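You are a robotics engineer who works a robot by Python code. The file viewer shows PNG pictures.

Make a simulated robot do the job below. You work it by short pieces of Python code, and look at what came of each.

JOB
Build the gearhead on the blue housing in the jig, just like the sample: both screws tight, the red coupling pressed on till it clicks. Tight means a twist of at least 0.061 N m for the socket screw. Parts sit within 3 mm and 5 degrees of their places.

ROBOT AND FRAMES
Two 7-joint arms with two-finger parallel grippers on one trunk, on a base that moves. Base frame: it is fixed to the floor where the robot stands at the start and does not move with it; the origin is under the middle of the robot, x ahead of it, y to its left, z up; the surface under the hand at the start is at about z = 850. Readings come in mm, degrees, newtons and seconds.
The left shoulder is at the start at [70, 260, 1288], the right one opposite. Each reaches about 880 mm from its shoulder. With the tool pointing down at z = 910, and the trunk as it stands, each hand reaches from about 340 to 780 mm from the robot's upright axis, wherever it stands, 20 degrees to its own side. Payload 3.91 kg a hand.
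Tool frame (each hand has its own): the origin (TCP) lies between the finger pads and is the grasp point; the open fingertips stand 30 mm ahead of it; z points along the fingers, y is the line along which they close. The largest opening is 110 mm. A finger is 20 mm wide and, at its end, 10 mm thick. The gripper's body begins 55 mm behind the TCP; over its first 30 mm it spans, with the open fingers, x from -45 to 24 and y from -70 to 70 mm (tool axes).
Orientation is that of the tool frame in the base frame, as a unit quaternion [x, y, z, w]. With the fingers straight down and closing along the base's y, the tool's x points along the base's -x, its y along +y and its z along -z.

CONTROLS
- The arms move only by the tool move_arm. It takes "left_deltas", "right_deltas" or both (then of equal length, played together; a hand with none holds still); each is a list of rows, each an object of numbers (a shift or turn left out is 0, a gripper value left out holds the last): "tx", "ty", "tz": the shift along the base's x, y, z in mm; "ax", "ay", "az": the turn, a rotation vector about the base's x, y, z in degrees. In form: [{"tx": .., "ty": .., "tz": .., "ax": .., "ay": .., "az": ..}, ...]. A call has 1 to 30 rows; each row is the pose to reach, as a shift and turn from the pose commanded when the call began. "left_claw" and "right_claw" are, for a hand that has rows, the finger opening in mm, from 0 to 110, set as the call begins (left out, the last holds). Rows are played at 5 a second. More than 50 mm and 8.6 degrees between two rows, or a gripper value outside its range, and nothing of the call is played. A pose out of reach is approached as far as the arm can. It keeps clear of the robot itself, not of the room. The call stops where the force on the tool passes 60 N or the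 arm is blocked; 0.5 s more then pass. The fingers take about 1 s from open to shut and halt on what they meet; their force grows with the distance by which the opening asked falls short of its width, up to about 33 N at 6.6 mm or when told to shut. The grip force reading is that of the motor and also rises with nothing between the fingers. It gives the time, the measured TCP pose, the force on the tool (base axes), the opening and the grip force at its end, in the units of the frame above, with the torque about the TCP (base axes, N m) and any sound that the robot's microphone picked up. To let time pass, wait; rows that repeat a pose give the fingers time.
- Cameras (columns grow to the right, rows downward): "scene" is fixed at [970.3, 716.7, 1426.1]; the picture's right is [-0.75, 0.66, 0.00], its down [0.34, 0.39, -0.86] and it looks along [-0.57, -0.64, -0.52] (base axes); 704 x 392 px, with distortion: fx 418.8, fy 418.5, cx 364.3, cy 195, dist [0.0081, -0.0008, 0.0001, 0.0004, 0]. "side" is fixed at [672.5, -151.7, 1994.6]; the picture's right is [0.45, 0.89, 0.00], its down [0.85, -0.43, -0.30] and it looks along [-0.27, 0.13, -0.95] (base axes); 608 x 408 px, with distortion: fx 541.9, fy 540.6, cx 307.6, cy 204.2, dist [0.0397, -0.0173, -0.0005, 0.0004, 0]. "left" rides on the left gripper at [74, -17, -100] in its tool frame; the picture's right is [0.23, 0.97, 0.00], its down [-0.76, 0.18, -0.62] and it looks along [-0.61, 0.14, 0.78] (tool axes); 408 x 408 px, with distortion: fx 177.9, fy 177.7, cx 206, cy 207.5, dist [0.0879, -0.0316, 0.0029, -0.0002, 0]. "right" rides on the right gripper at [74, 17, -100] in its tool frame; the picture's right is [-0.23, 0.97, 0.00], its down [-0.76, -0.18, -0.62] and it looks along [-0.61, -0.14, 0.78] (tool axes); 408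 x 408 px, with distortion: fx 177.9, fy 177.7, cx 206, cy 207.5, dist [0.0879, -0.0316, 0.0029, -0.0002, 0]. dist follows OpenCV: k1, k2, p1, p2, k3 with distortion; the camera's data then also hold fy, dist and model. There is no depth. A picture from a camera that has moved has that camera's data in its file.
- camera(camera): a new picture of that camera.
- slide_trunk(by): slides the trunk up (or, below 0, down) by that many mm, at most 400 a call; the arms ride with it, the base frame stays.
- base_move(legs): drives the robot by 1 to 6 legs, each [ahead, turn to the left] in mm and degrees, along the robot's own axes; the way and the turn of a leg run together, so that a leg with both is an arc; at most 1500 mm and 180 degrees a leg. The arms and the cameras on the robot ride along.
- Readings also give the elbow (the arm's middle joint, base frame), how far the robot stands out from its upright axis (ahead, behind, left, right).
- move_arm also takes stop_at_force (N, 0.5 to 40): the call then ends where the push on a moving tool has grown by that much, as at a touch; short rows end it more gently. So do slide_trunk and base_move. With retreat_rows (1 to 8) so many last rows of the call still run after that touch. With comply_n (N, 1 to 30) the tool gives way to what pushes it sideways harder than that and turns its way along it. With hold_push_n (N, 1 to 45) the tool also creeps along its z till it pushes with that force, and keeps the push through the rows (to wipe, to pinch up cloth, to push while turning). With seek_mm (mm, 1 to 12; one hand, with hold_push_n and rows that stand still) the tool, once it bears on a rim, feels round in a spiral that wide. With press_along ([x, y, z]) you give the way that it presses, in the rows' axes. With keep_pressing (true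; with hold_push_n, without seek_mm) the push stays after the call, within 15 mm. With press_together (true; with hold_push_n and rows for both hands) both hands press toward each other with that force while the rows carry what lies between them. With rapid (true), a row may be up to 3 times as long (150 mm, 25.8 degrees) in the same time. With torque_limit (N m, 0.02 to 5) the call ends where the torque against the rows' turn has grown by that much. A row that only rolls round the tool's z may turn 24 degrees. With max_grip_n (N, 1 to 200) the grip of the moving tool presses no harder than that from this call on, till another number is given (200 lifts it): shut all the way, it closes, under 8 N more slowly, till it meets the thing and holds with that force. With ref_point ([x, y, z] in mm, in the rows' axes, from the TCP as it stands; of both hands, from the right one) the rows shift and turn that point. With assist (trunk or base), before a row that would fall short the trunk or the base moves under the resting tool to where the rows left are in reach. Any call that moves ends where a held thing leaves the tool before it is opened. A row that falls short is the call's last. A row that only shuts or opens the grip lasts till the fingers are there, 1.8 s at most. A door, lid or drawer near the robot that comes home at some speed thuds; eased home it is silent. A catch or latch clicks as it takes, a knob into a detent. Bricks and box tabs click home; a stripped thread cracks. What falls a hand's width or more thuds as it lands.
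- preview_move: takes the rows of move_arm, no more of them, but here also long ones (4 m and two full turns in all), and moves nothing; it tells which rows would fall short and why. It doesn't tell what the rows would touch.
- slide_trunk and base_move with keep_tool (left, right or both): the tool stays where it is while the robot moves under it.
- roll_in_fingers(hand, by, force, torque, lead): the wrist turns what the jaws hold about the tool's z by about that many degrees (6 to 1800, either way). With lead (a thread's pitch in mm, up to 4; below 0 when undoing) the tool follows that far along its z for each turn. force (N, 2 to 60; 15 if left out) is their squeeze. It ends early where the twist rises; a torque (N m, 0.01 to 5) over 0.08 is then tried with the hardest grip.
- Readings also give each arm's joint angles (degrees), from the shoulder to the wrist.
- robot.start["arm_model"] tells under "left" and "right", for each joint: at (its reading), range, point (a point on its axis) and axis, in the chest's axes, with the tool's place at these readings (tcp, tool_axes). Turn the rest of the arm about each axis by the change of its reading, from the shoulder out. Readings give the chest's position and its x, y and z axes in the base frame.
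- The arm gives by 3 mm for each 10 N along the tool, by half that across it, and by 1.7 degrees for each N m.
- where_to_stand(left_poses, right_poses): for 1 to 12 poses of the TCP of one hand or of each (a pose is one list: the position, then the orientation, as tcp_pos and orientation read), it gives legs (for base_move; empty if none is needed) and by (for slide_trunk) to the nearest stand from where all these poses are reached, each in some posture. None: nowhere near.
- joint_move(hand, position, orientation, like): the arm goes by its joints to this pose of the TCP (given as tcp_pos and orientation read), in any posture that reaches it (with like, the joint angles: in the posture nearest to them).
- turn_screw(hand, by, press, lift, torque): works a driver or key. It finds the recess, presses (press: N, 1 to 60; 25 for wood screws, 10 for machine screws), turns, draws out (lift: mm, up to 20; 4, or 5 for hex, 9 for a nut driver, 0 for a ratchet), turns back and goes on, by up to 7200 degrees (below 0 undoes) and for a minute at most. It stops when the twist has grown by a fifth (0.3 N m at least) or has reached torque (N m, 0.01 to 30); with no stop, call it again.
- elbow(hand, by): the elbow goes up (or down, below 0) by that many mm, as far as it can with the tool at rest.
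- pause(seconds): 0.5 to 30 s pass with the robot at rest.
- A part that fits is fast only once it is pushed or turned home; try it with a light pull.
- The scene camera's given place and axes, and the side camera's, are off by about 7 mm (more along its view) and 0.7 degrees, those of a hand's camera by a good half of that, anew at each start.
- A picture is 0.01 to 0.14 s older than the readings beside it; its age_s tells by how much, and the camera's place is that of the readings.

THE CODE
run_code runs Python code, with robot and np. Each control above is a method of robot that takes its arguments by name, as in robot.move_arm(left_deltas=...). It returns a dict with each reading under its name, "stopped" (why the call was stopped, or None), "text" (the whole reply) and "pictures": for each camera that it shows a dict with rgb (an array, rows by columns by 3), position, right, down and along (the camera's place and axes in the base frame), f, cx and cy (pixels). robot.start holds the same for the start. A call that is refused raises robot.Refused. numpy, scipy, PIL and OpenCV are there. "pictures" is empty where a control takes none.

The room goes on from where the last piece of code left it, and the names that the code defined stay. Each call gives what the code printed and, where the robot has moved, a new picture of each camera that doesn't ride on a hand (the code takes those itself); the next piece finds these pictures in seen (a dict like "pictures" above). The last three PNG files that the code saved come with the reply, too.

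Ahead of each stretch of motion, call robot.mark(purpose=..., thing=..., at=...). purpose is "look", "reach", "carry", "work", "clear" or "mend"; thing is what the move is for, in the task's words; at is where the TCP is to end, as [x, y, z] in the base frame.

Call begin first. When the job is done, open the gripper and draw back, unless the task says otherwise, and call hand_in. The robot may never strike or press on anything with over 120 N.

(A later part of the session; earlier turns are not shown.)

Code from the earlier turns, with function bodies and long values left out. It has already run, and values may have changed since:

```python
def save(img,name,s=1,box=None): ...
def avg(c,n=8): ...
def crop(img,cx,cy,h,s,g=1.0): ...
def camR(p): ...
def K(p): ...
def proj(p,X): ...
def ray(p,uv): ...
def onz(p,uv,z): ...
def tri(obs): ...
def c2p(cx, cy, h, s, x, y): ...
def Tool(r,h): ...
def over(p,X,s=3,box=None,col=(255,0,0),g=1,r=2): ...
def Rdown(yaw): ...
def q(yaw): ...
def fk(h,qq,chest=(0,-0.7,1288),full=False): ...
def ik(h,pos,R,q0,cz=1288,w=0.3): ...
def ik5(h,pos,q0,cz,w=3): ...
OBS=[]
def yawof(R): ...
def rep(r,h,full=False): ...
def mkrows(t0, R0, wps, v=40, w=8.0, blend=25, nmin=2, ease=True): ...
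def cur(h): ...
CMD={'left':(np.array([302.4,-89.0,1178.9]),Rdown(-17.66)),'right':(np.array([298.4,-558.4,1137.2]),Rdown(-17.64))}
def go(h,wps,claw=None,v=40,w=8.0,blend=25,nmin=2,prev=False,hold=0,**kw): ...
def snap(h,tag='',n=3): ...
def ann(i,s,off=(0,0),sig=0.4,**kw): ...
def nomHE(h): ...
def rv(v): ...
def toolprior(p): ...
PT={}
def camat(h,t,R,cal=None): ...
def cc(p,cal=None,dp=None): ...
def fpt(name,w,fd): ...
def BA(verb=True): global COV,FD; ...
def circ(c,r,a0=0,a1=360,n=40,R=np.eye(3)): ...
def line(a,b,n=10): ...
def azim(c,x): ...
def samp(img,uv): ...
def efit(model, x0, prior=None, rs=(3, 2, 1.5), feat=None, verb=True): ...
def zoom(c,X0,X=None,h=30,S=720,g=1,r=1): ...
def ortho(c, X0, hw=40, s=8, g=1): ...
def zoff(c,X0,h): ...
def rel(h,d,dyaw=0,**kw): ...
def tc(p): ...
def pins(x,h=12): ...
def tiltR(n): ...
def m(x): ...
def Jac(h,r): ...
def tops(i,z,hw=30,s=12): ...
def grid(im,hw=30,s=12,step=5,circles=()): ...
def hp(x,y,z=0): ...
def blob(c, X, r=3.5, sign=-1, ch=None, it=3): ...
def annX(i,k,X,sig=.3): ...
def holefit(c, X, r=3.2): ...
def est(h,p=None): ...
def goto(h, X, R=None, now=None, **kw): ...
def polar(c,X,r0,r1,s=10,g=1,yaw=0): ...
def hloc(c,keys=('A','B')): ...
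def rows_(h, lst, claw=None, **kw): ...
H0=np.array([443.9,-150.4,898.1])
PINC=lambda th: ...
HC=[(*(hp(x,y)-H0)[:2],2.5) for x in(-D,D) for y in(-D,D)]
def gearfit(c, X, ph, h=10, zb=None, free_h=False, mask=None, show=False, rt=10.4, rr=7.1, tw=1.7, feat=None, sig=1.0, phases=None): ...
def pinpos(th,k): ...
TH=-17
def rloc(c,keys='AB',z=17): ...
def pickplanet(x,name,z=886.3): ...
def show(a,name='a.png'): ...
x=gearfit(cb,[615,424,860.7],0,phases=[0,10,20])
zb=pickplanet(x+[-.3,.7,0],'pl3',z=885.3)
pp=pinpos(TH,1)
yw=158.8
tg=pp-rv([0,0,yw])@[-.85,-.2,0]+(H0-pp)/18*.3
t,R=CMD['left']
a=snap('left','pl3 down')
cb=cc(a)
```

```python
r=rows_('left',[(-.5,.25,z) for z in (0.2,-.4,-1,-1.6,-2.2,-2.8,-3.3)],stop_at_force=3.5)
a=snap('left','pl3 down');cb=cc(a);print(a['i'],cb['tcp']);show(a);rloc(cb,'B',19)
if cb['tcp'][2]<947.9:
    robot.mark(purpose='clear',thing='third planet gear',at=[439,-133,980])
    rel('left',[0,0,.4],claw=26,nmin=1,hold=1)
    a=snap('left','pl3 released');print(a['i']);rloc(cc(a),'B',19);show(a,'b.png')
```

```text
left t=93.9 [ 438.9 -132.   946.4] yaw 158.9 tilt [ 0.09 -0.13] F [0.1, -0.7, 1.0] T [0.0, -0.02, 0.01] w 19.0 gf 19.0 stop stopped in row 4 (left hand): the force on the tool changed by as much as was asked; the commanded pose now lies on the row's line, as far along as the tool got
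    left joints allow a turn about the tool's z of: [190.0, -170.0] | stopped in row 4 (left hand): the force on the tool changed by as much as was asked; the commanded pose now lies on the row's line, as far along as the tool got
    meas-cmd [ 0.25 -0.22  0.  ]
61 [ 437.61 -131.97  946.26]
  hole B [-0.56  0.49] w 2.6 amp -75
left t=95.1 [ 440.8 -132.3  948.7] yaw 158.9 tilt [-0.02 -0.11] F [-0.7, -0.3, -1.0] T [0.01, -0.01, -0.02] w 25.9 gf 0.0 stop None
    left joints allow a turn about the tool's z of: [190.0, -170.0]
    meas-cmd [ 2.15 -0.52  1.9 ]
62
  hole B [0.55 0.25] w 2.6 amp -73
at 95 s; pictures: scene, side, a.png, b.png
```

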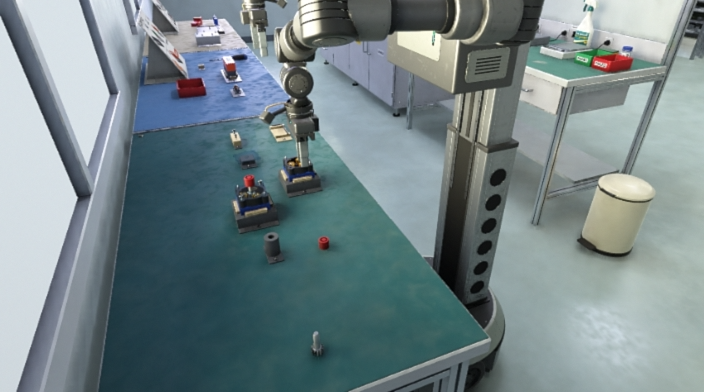

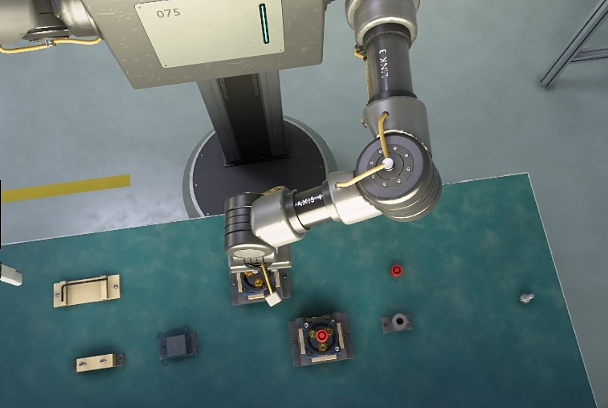

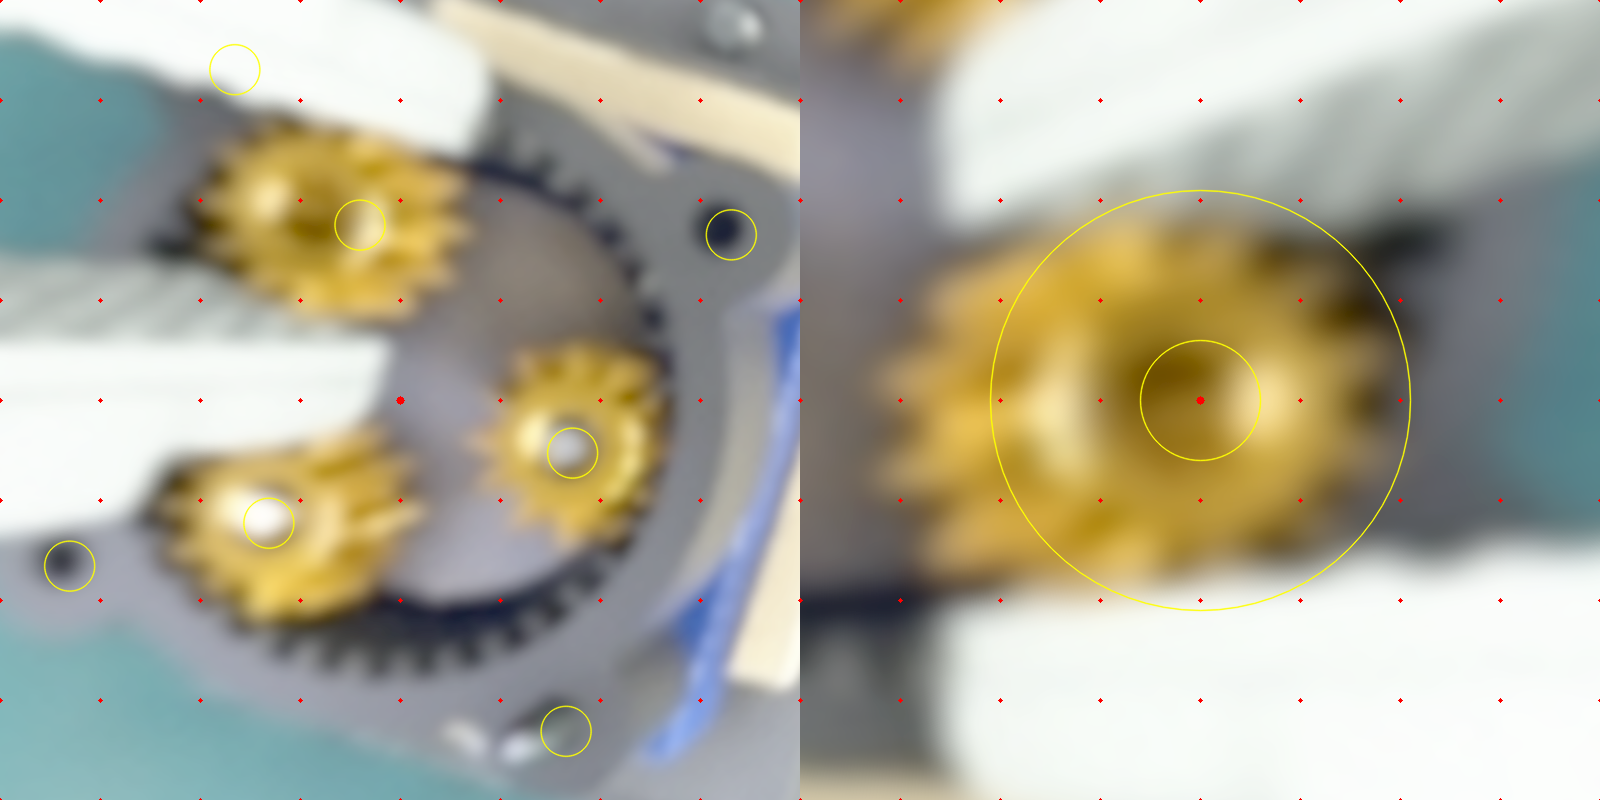

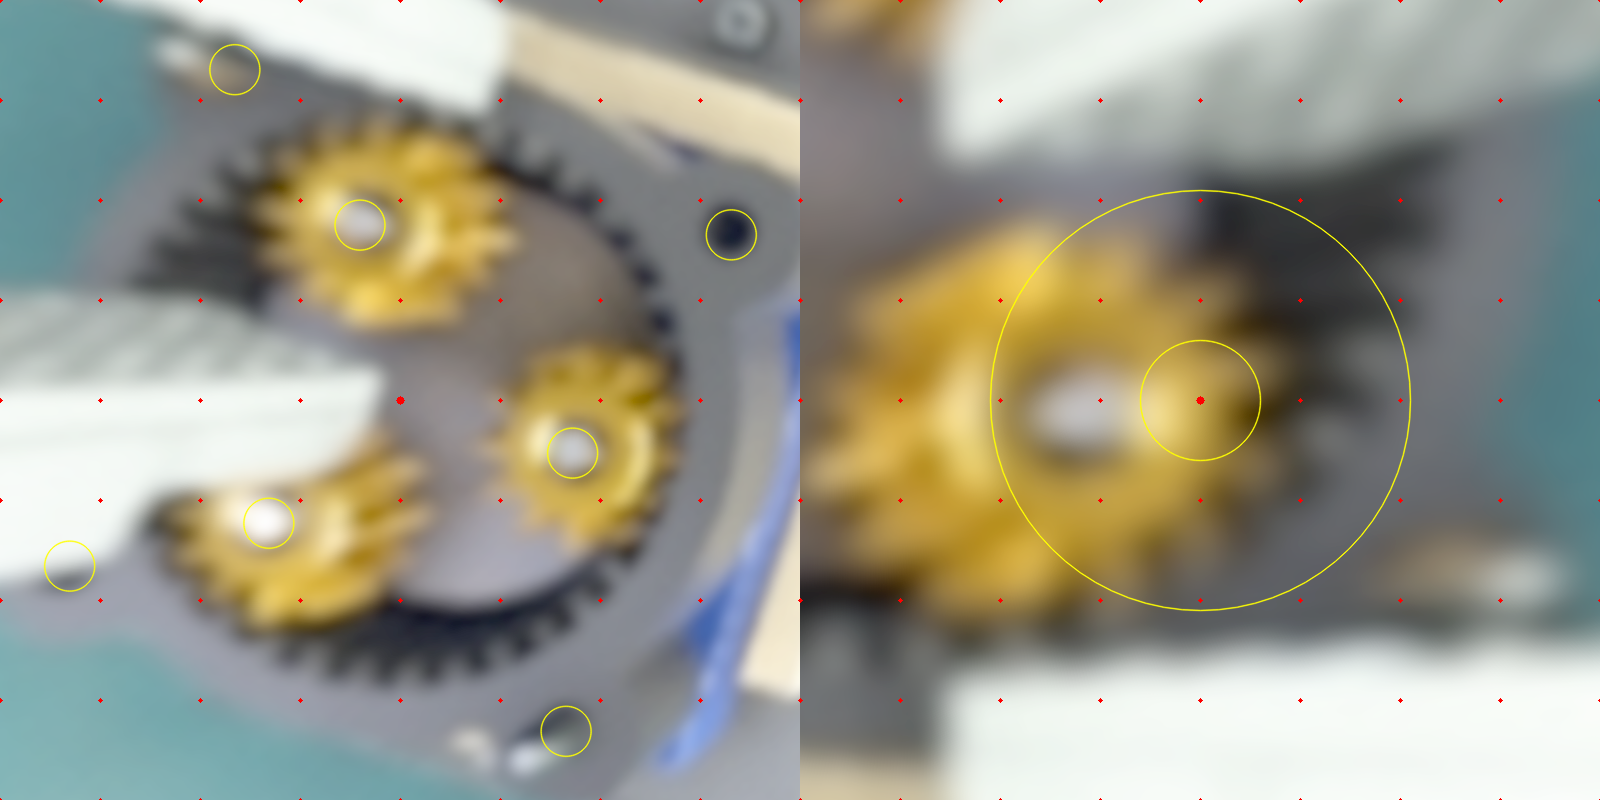

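```python
CMD['left']=(CMD['left'][0]+[0.2,-0.2,.8],CMD['left'][1])
rel('left',[0,0,28],v=25,claw=60)
b=snap('left','pl3 placed');print(b['i']);rloc(cc(b),'AB',19)
for i in (b['i'],62,54):
  for k in range(3):
    if (i,k) in ((62,2),(54,1)): continue
    g=gearfit(cc(i),pinpos(TH,k)+[0,0,15],24,phases=[24],mask=lambda x,y:x*x+y*y<16**2);print(i,k,g[:2]-pinpos(TH,k)[:2])
save(grid(ortho(cc(b),H0+[0,0,15],36,14,.7),36,14,10,HC+PINC(TH)),'a.png')
robot.mark(purpose='reach',thing='sun gear',at=[726,327,900])
wp=[([455,-90,990],None),([715,315,975],Rdown(200)),([726,327,935],None)]
go('left',wp+[([726,327,895],None)],v=45,prev=True)
```

```text
left t=96.2 [ 439.4 -131.2  975.6] yaw 158.9 tilt [-0.02 -0.11] F [0.5, 0.3, 0.1] T [0.0, 0.0, -0.01] w 59.9 gf 0.0 stop None
    left joints allow a turn about the tool's z of: [190.0, -170.0]
    meas-cmd [0.55 0.78 0.  ]
63
  hole A [-1.94 -1.63] w 2.2 amp -33
  hole B [-0.17  0.57] w 2.6 amp -63
gear [ 460.11 -154.75   26.01] tooth phase 26.0 rms 0.096
63 0 [-1.    0.91]
gear [ 438.87 -131.58   25.18] tooth phase 25.2 rms 0.105
63 1 [-0.99  1.28]
gear [ 429.17 -162.83   23.52] tooth phase 23.5 rms 0.114
63 2 [-1.56 -0.16]
gear [ 460.31 -154.43   32.16] tooth phase 2.2 rms 0.121
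62 0 [-0.8   1.24]
gear [ 439.61 -132.23   30.  ] tooth phase 0.0 rms 0.120
62 1 [-0.24  0.63]
gear [ 459.59 -155.05   25.08] tooth phase 25.1 rms 0.122
54 0 [-1.52  0.61]
gear [ 429.41 -162.79   27.07] tooth phase 27.1 rms 0.116
54 2 [-1.33 -0.11]
15 every row is in reach
at 96 s; pictures: scene, side, a.png
```

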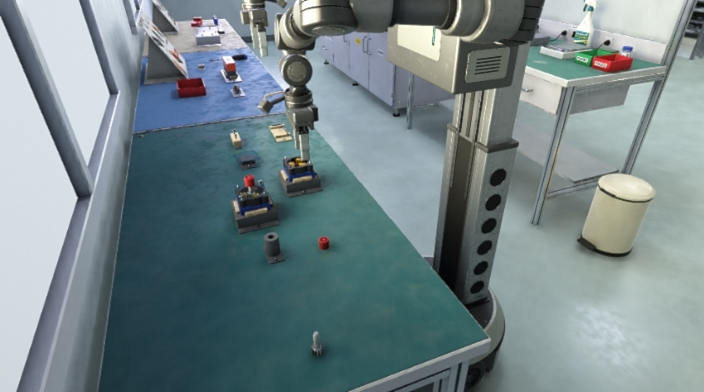

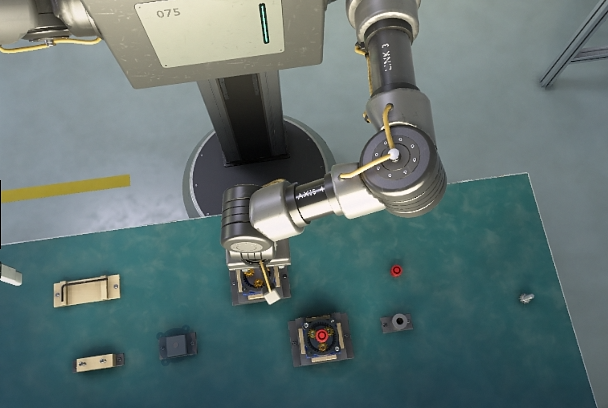

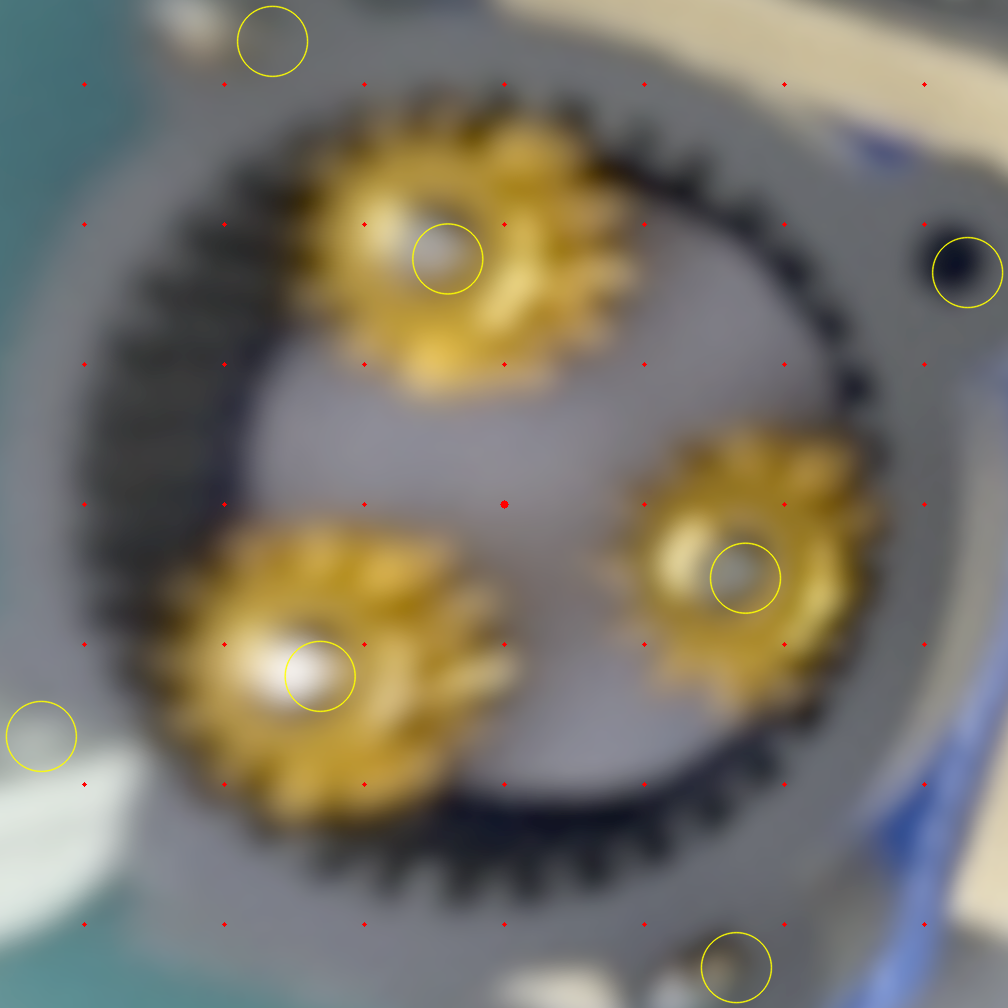

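```python
go('left',wp,v=45,hold=1,claw=40)
a=snap('left','sun pre');s=snap('scene','sun pre');cb=cc(a);print(a['i'],cb['tcp'])
save(np.hstack([grid(ortho(cb,[726,327,851],30,12,.8),30,12,5,[(0,0,10.5)]),zoom(cb,[726,327,875],h=45,S=720),zoom(cc(s),[726,327,875],h=24,S=720)]),'a.png')
```

```text
left t=99.6 [727.  327.1 937.5] yaw 200.1 tilt [0.23 0.04] F [0.7, 0.0, 0.7] T [0.01, 0.0, -0.01] w 39.7 gf 0.1 stop None
    left joints allow a turn about the tool's z of: [140.0, -230.0]
    meas-cmd [1.  0.1 2.5]
64 [726.38 327.55 937.57]
at 100 s; pictures: scene, side
```

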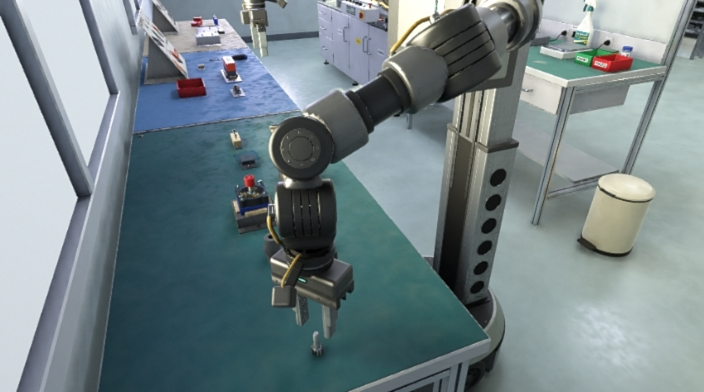

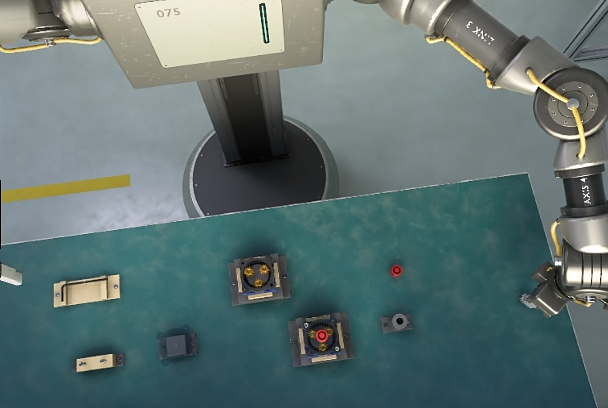

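```python
save(np.hstack([grid(ortho(cb,[726,327,861],30,12,.8),30,12,5,[(0,0,10.5)]),zoom(cb,[726,327,875],h=45,S=720),zoom(cc(s),[726,327,875],h=24,S=720)]),'sun1.png')
```

```text
at 100 s; pictures: none, as the robot has not moved
```

```python
save(grid(ortho(cb,[726,327,861],30,14,.8),30,14,5,[(0,0,10.5)]),'a.png')
save(np.hstack([zoom(cb,[726,327,875],h=45,S=720),zoom(cc(s),[726,327,875],h=24,S=720)]),'b.png')
```

```text
at 100 s; pictures: a.png, b.png
```

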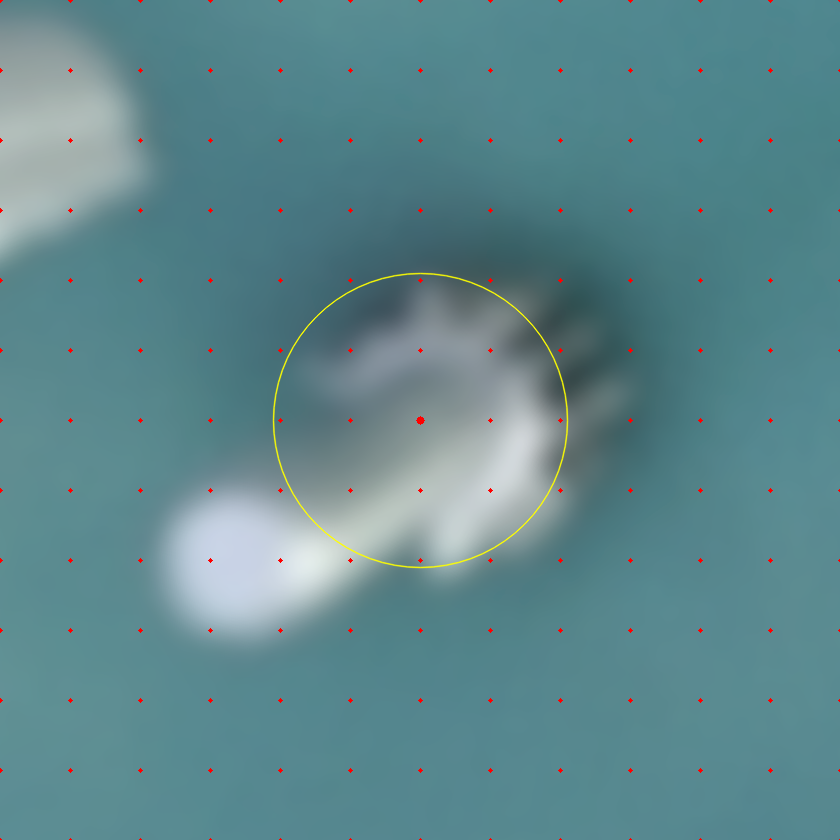

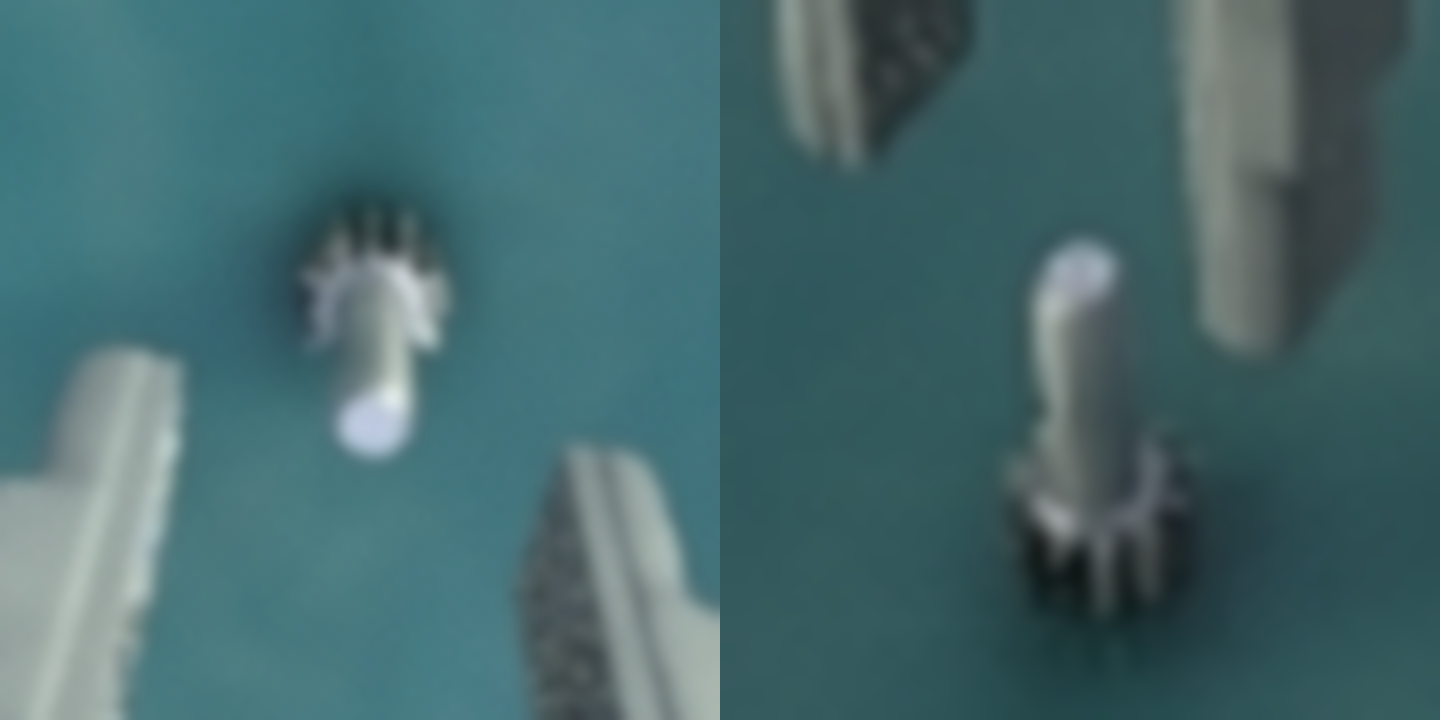

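```python
go('left',[([726.9,325.9,898.5],None)],claw=24,v=14)
a=snap('left','sun pre2');cb=cc(a);print(a['i'],cb['tcp'])
zb=850.7-cb['tcp'][2]
def teeth(x,y,ph,r=10.4): return [(x+r*np.cos(t_),y+r*np.sin(t_),.3) for t_ in np.radians(ph+30*np.arange(12))]
save(np.hstack([grid(ortho(tc(a),[0,0,zb+z],16,20,.8),16,20,5,c_) for z,c_ in((0.5,teeth(0,0,3.7-200)),(10,teeth(0,0,3.7-200)),(42,[(0,0,4)]))]),'a.png')
```

```text
left t=100.9 [727.2 326.5 900.3] yaw 200.1 tilt [0.23 0.04] F [0.4, 0.2, 1.3] T [0.0, 0.03, 0.02] w 23.7 gf 0.1 stop None
    left joints allow a turn about the tool's z of: [150.0, -240.0]
    meas-cmd [0.3 0.6 1.8]
66 [726.65 327.13 900.16]
at 101 s; pictures: scene, side, a.png
```

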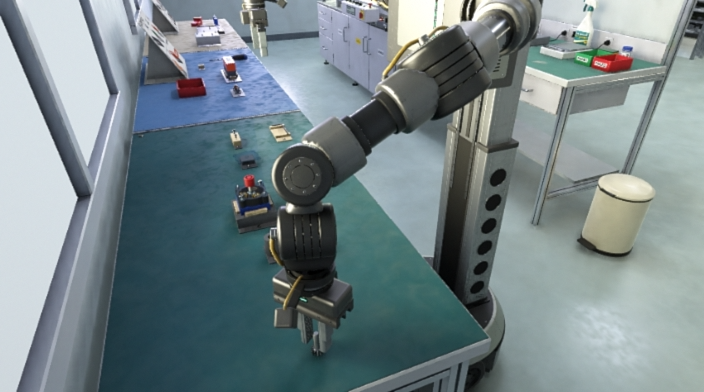

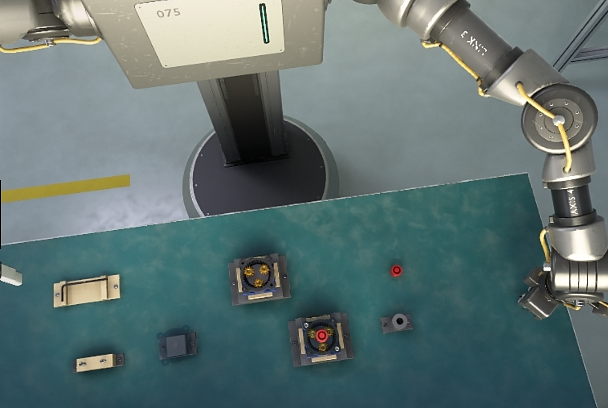

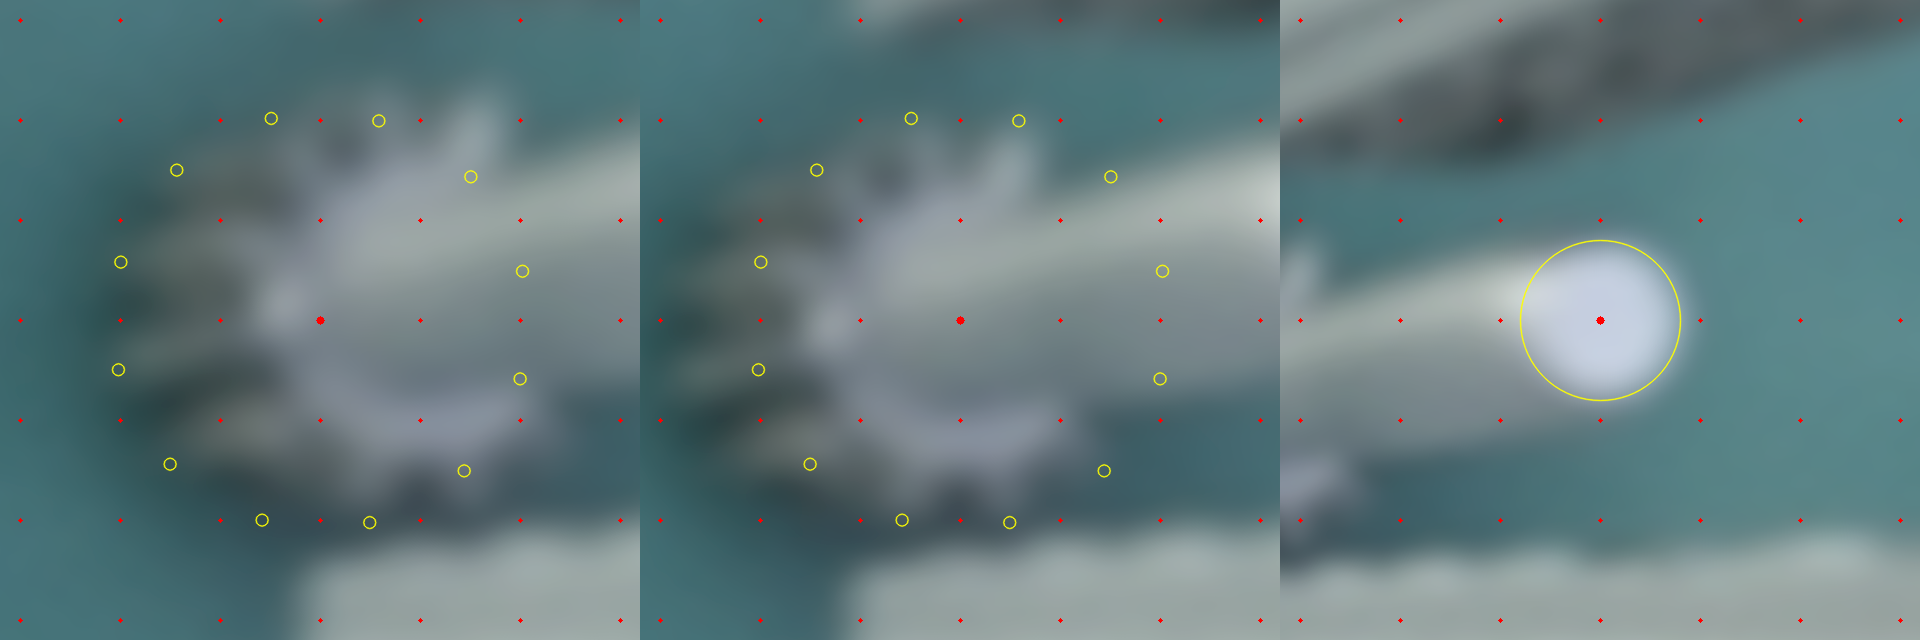

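```python
rel('left',[0,0,0],claw=0,nmin=1,hold=3,max_grip_n=25)
a=snap('left','sun grip');print(a['i'],cc(a)['tcp'])
zb=850.7-(cb['tcp'][2]+cc(a)['tcp'][2])/2
robot.mark(purpose='carry',thing='sun gear',at=[H0[0],H0[1],953.5])
t,R=CMD['left'];tg=H0+[-.4,.3,0]
go('left',[(t+[0,0,70],None),([475,-50,1005],Rdown(160)),([tg[0],tg[1],1003],Rdown(152.3)),([tg[0],tg[1],972],None)],v=42,blend=15,hold=2)
a=snap('left','sun over');cb=cc(a);print(a['i'],cb['tcp'],tg);rloc(cb,'B',19)
save(np.hstack([grid(ortho(tc(a),[0,0,zb+z],16,20,.8),16,20,5,c_) for z,c_ in((0.5,teeth(0,0,3.7-200)),(10,teeth(0,0,3.7-200)),(42,[(0,0,4)]))]),'a.png')
save(grid(ortho(cb,H0+[0,0,17],40,12,.7),40,12,10,HC+PINC(TH)),'b.png')
```

```text
left t=102.7 [727.6 326.4 899.9] yaw 200.3 tilt [0.21 0.15] F [0.3, 0.1, 0.6] T [0.01, 0.02, -0.04] w 9.0 gf 23.6 stop None
    left_mean force: [0.0, 0.03, 0.18] | right_mean force: [-0.1, -0.09, 0.1] | left joints allow a turn about the tool's z of: [150.0, -240.0]
    meas-cmd [0.7 0.5 1.4]
67 [727.06 327.1  899.75]
left t=106.9 [ 443.7 -149.5  973. ] yaw 152.5 tilt [ 0.33 -0.08] F [0.5, -0.2, -0.8] T [0.01, -0.03, 0.01] w 9.0 gf 23.5 stop None
    left_mean force: [0.34, -0.32, -0.58] | right_mean force: [-0.25, -0.22, -0.06] | left joints allow a turn about the tool's z of: [180.0, -180.0]
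    meas-cmd [0.2 0.6 1. ]
68 [ 442.5  -149.61  972.61] [ 443.5 -150.1  898.1]
  hole B [0.53 0.19] w 2.6 amp -58
at 107 s; pictures: scene, side, a.png, b.png
```

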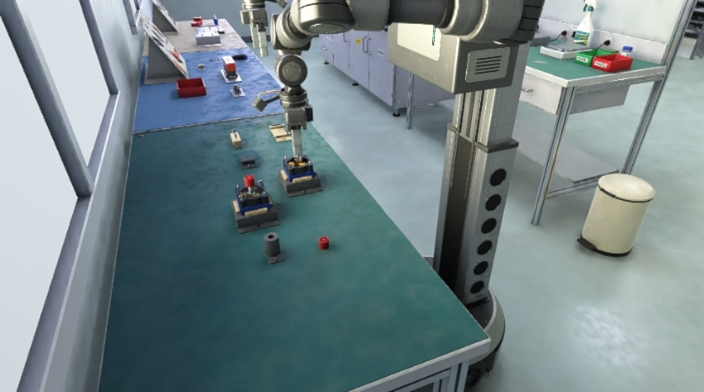

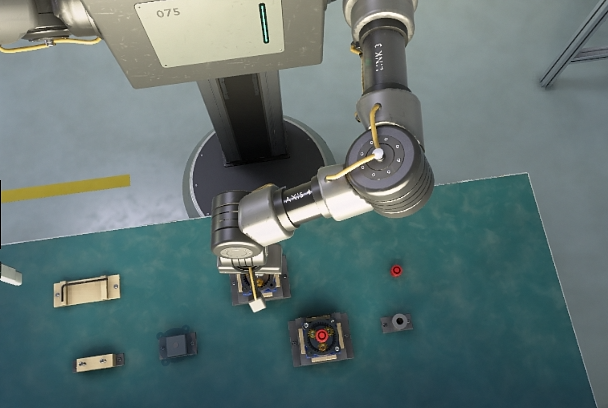

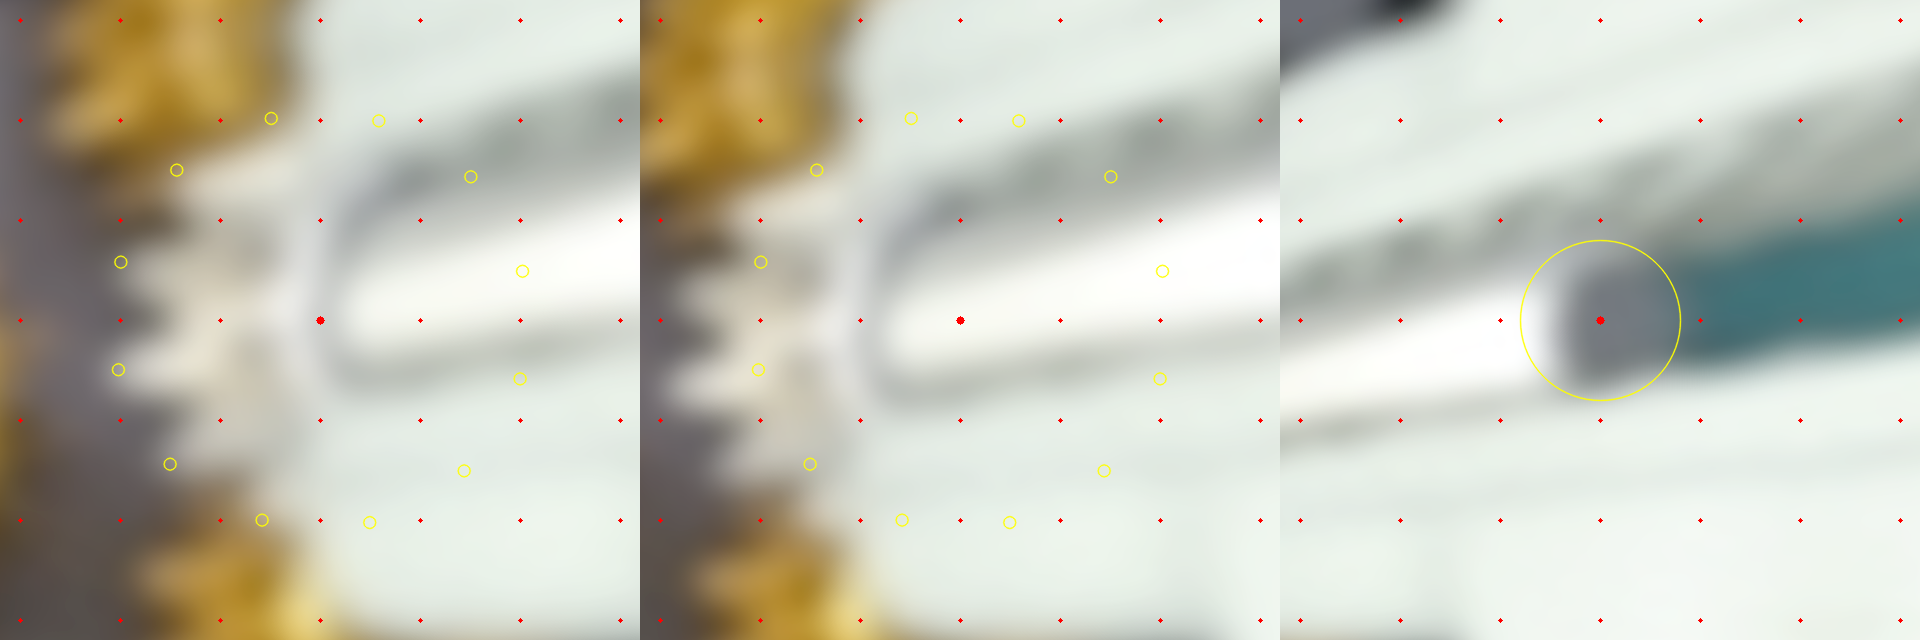

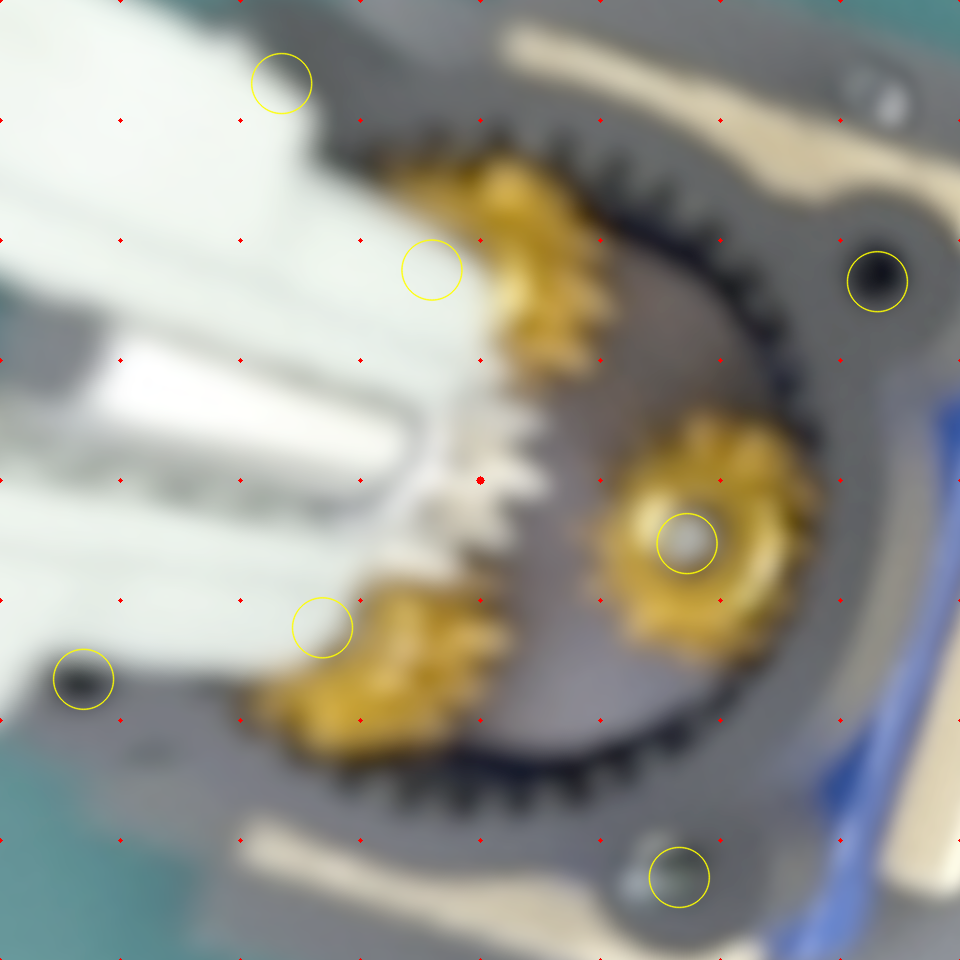

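```python
r=rows_('left',[(0.3,-.15,-z) for z in (2,4,5.5,6.5,7.5,8.5,9.5,10.5,12,13.5,15,16.5,18,19,20,21)],stop_at_force=3.5)
a=snap('left','sun down');cb=cc(a);print(a['i'],cb['tcp'],'sun bottom',cb['tcp'][2]+zb);rloc(cb,'B',19)
save(grid(ortho(cb,H0+[0,0,17],40,12,.7),40,12,10,HC+PINC(TH)),'b.png')
```

```text
left t=108.5 [ 442.8 -149.4  966.1] yaw 152.5 tilt [ 0.22 -0.05] F [0.5, 0.4, 0.2] T [0.03, -0.01, -0.02] w 9.0 gf 23.2 stop stopped in row 6 (left hand): the force on the tool changed by as much as was asked; the commanded pose now lies on the row's line, as far along as the tool got
    left joints allow a turn about the tool's z of: [180.0, -180.0] | stopped in row 6 (left hand): the force on the tool changed by as much as was asked; the commanded pose now lies on the row's line, as far along as the tool got
    meas-cmd [-1.    0.85  0.  ]
69 [ 441.84 -149.1   966.18] sun bottom 916.9229049801284
  hole B [-0.32  0.84] w 2.6 amp -66
at 109 s; pictures: scene, side, b.png
```

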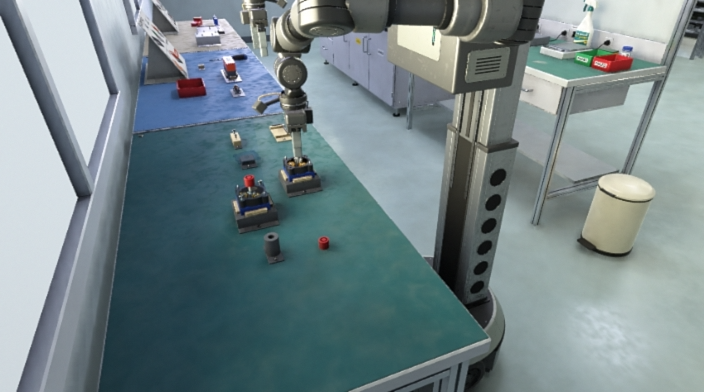

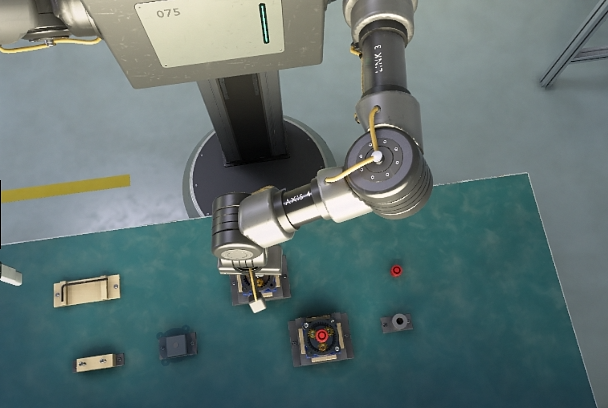

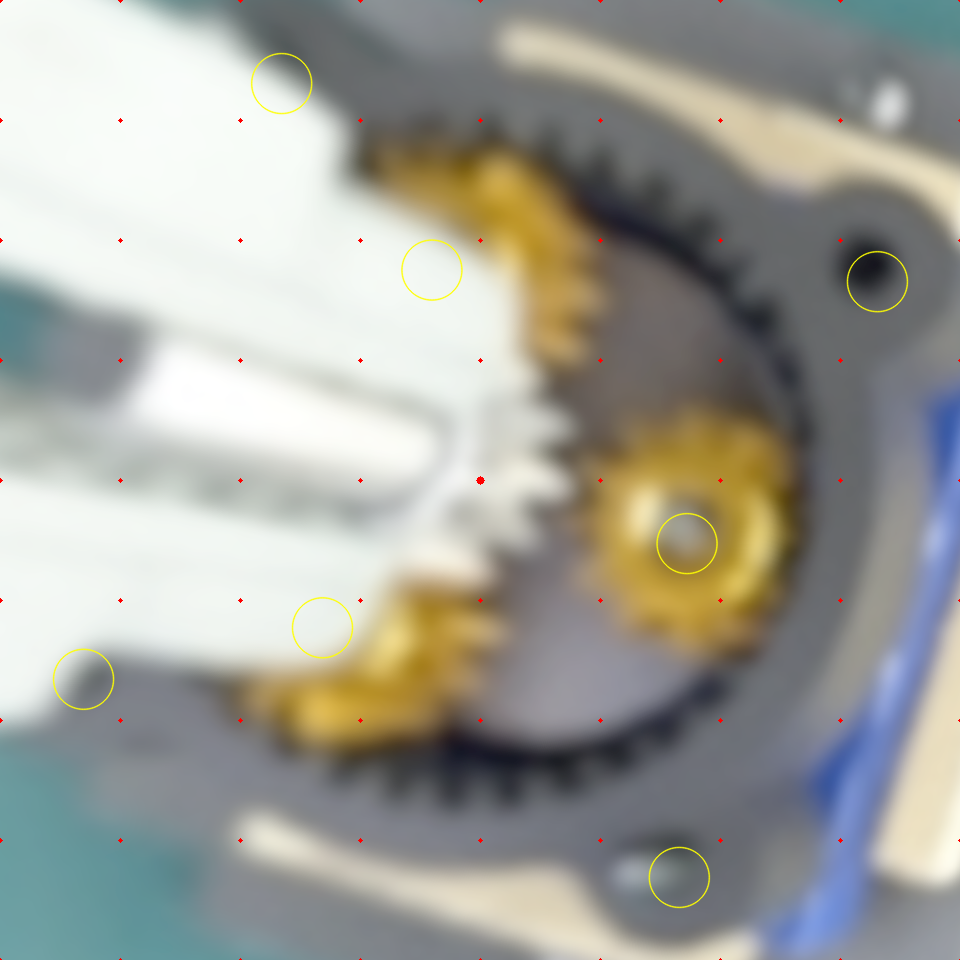

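```python
S0=np.r_[PT['scoup'][:2],898.1];print(S0,PT['scoup'],PT['sscA'],PT['sscB'])
ims=[grid(ortho(cc(i),S0+[0,0,18],40,7.5,.7),40,7.5,10,HC+PINC(-18.4)+[(x_,y_,10.4) for x_,y_,_ in PINC(-18.4)]) for i in (7,8,0)]
ims2=[grid(ortho(cc(i),H0+[0,0,18],40,7.5,.7),40,7.5,10,HC+PINC(TH)+[(x_,y_,10.4) for x_,y_,_ in PINC(TH)]) for i in (63,55)]
ims2.append(grid(ortho(cc(39),H0+[0,0,7],40,7.5,.7),40,7.5,10,[(0,0,23)]+PINC(TH)))
save(np.vstack([np.hstack(ims),np.hstack(ims2)]),'a.png')
```

```text
[611.46 -90.33 898.1 ] [611.46 -90.33 955.8 ] [ 579.02 -106.97  927.07] [644.8  -73.93 926.43]
at 109 s; pictures: a.png
```

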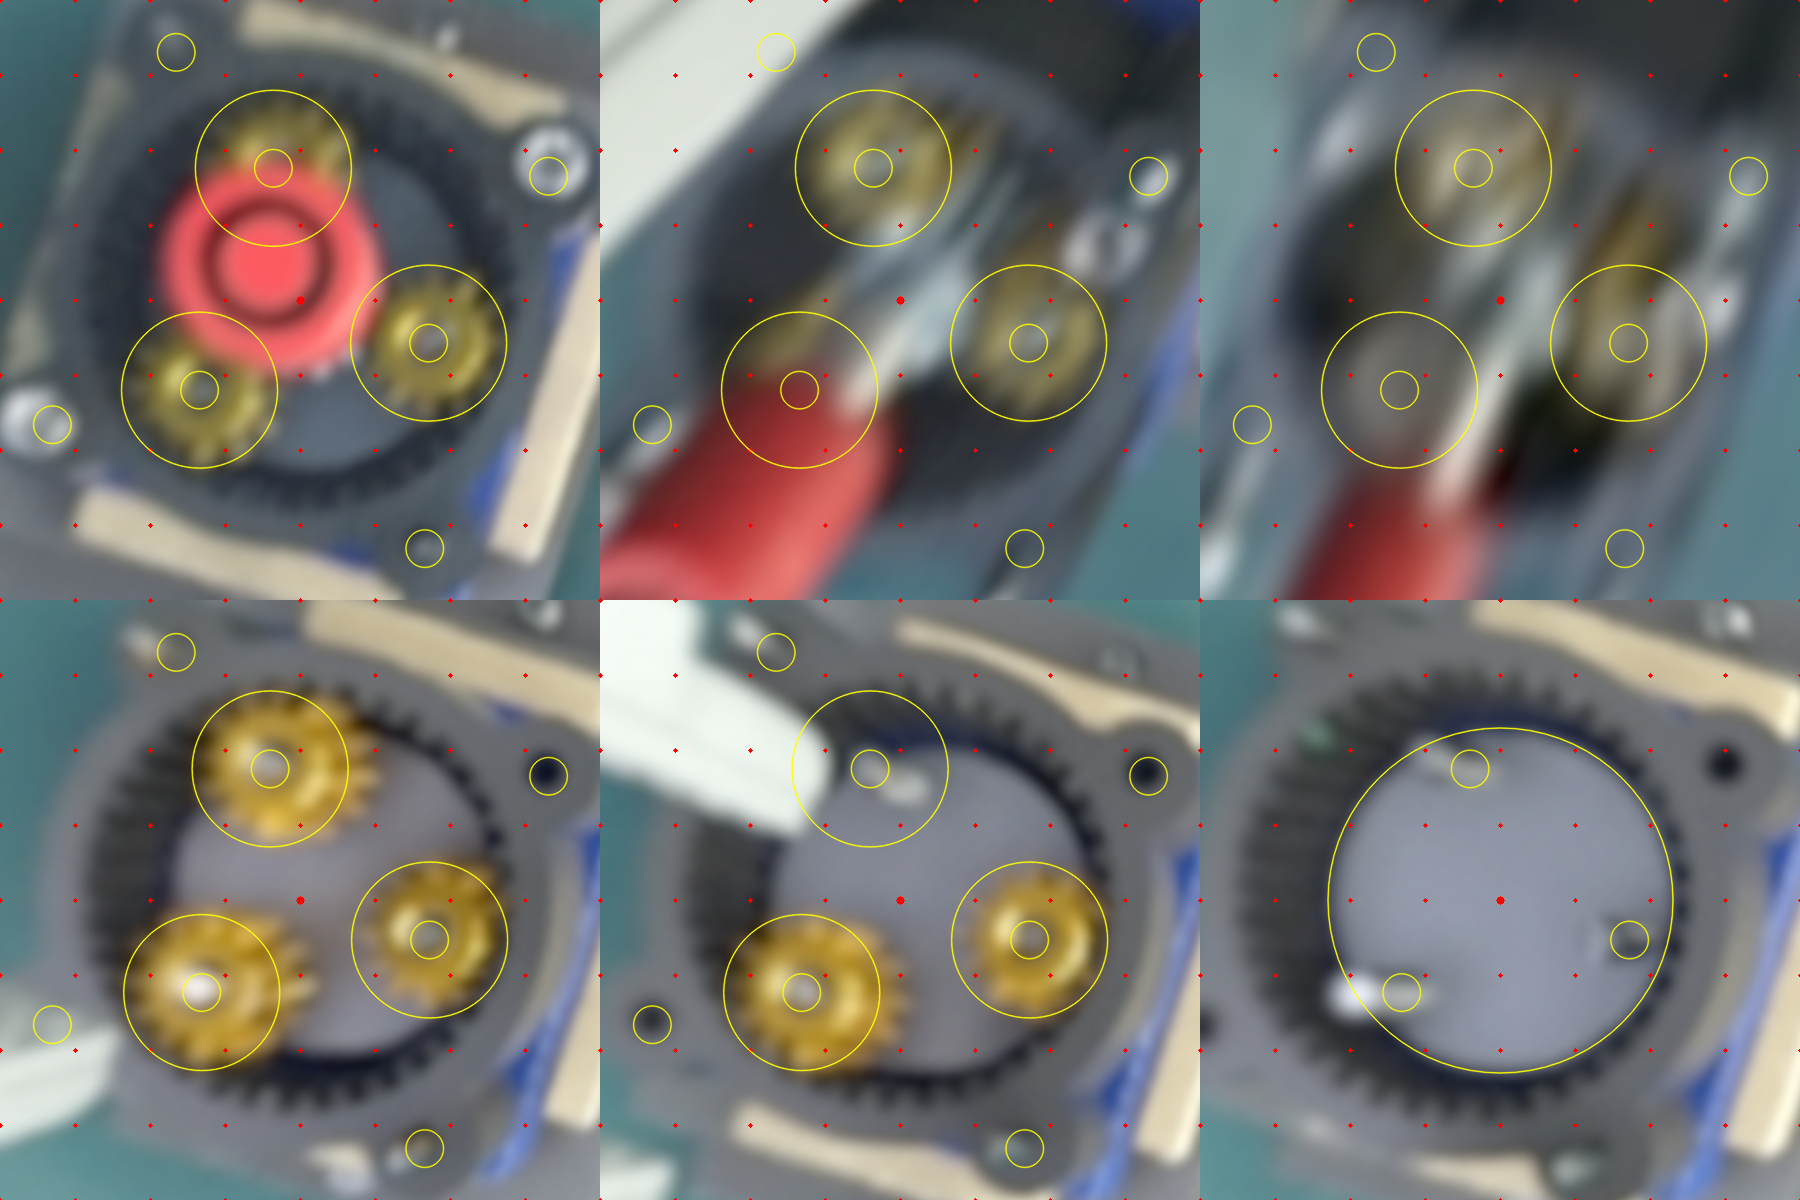

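```python
r=rows_('left',[(1.1,-.7,z) for z in (.5,.3,-.4,-1.2,-2,-3,-4,-5.5,-7,-8.5,-10,-11,-12,-13,-14,-15)],stop_at_force=3.5)
a=snap('left','sun down');cb=cc(a);print(a['i'],cb['tcp'],'sun bottom',cb['tcp'][2]+zb);print(rloc(cb,'B',17.5)-H0)
save(grid(ortho(cb,H0+[0,0,17],40,12,.7),40,12,10,HC+PINC(TH)),'b.png')
```

```text
left t=109.9 [ 446.5 -151.1  967. ] yaw 152.5 tilt [ 0.33 -0.08] F [-0.2, 0.6, 0.2] T [0.02, 0.02, 0.0] w 9.0 gf 23.7 stop stopped in row 5 (left hand): the force on the tool changed by as much as was asked; the commanded pose now lies on the row's line, as far along as the tool got
    left joints allow a turn about the tool's z of: [180.0, -180.0] | stopped in row 5 (left hand): the force on the tool changed by as much as was asked; the commanded pose now lies on the row's line, as far along as the tool got
    meas-cmd [ 1.6  -0.15  0.  ]
70 [ 445.73 -150.57  966.3 ] sun bottom 917.0424922139423
  hole B [0.24 0.94] w 2.6 amp -60
[ 1.59 -1.11 68.2 ]
at 110 s; pictures: scene, side, b.png
```

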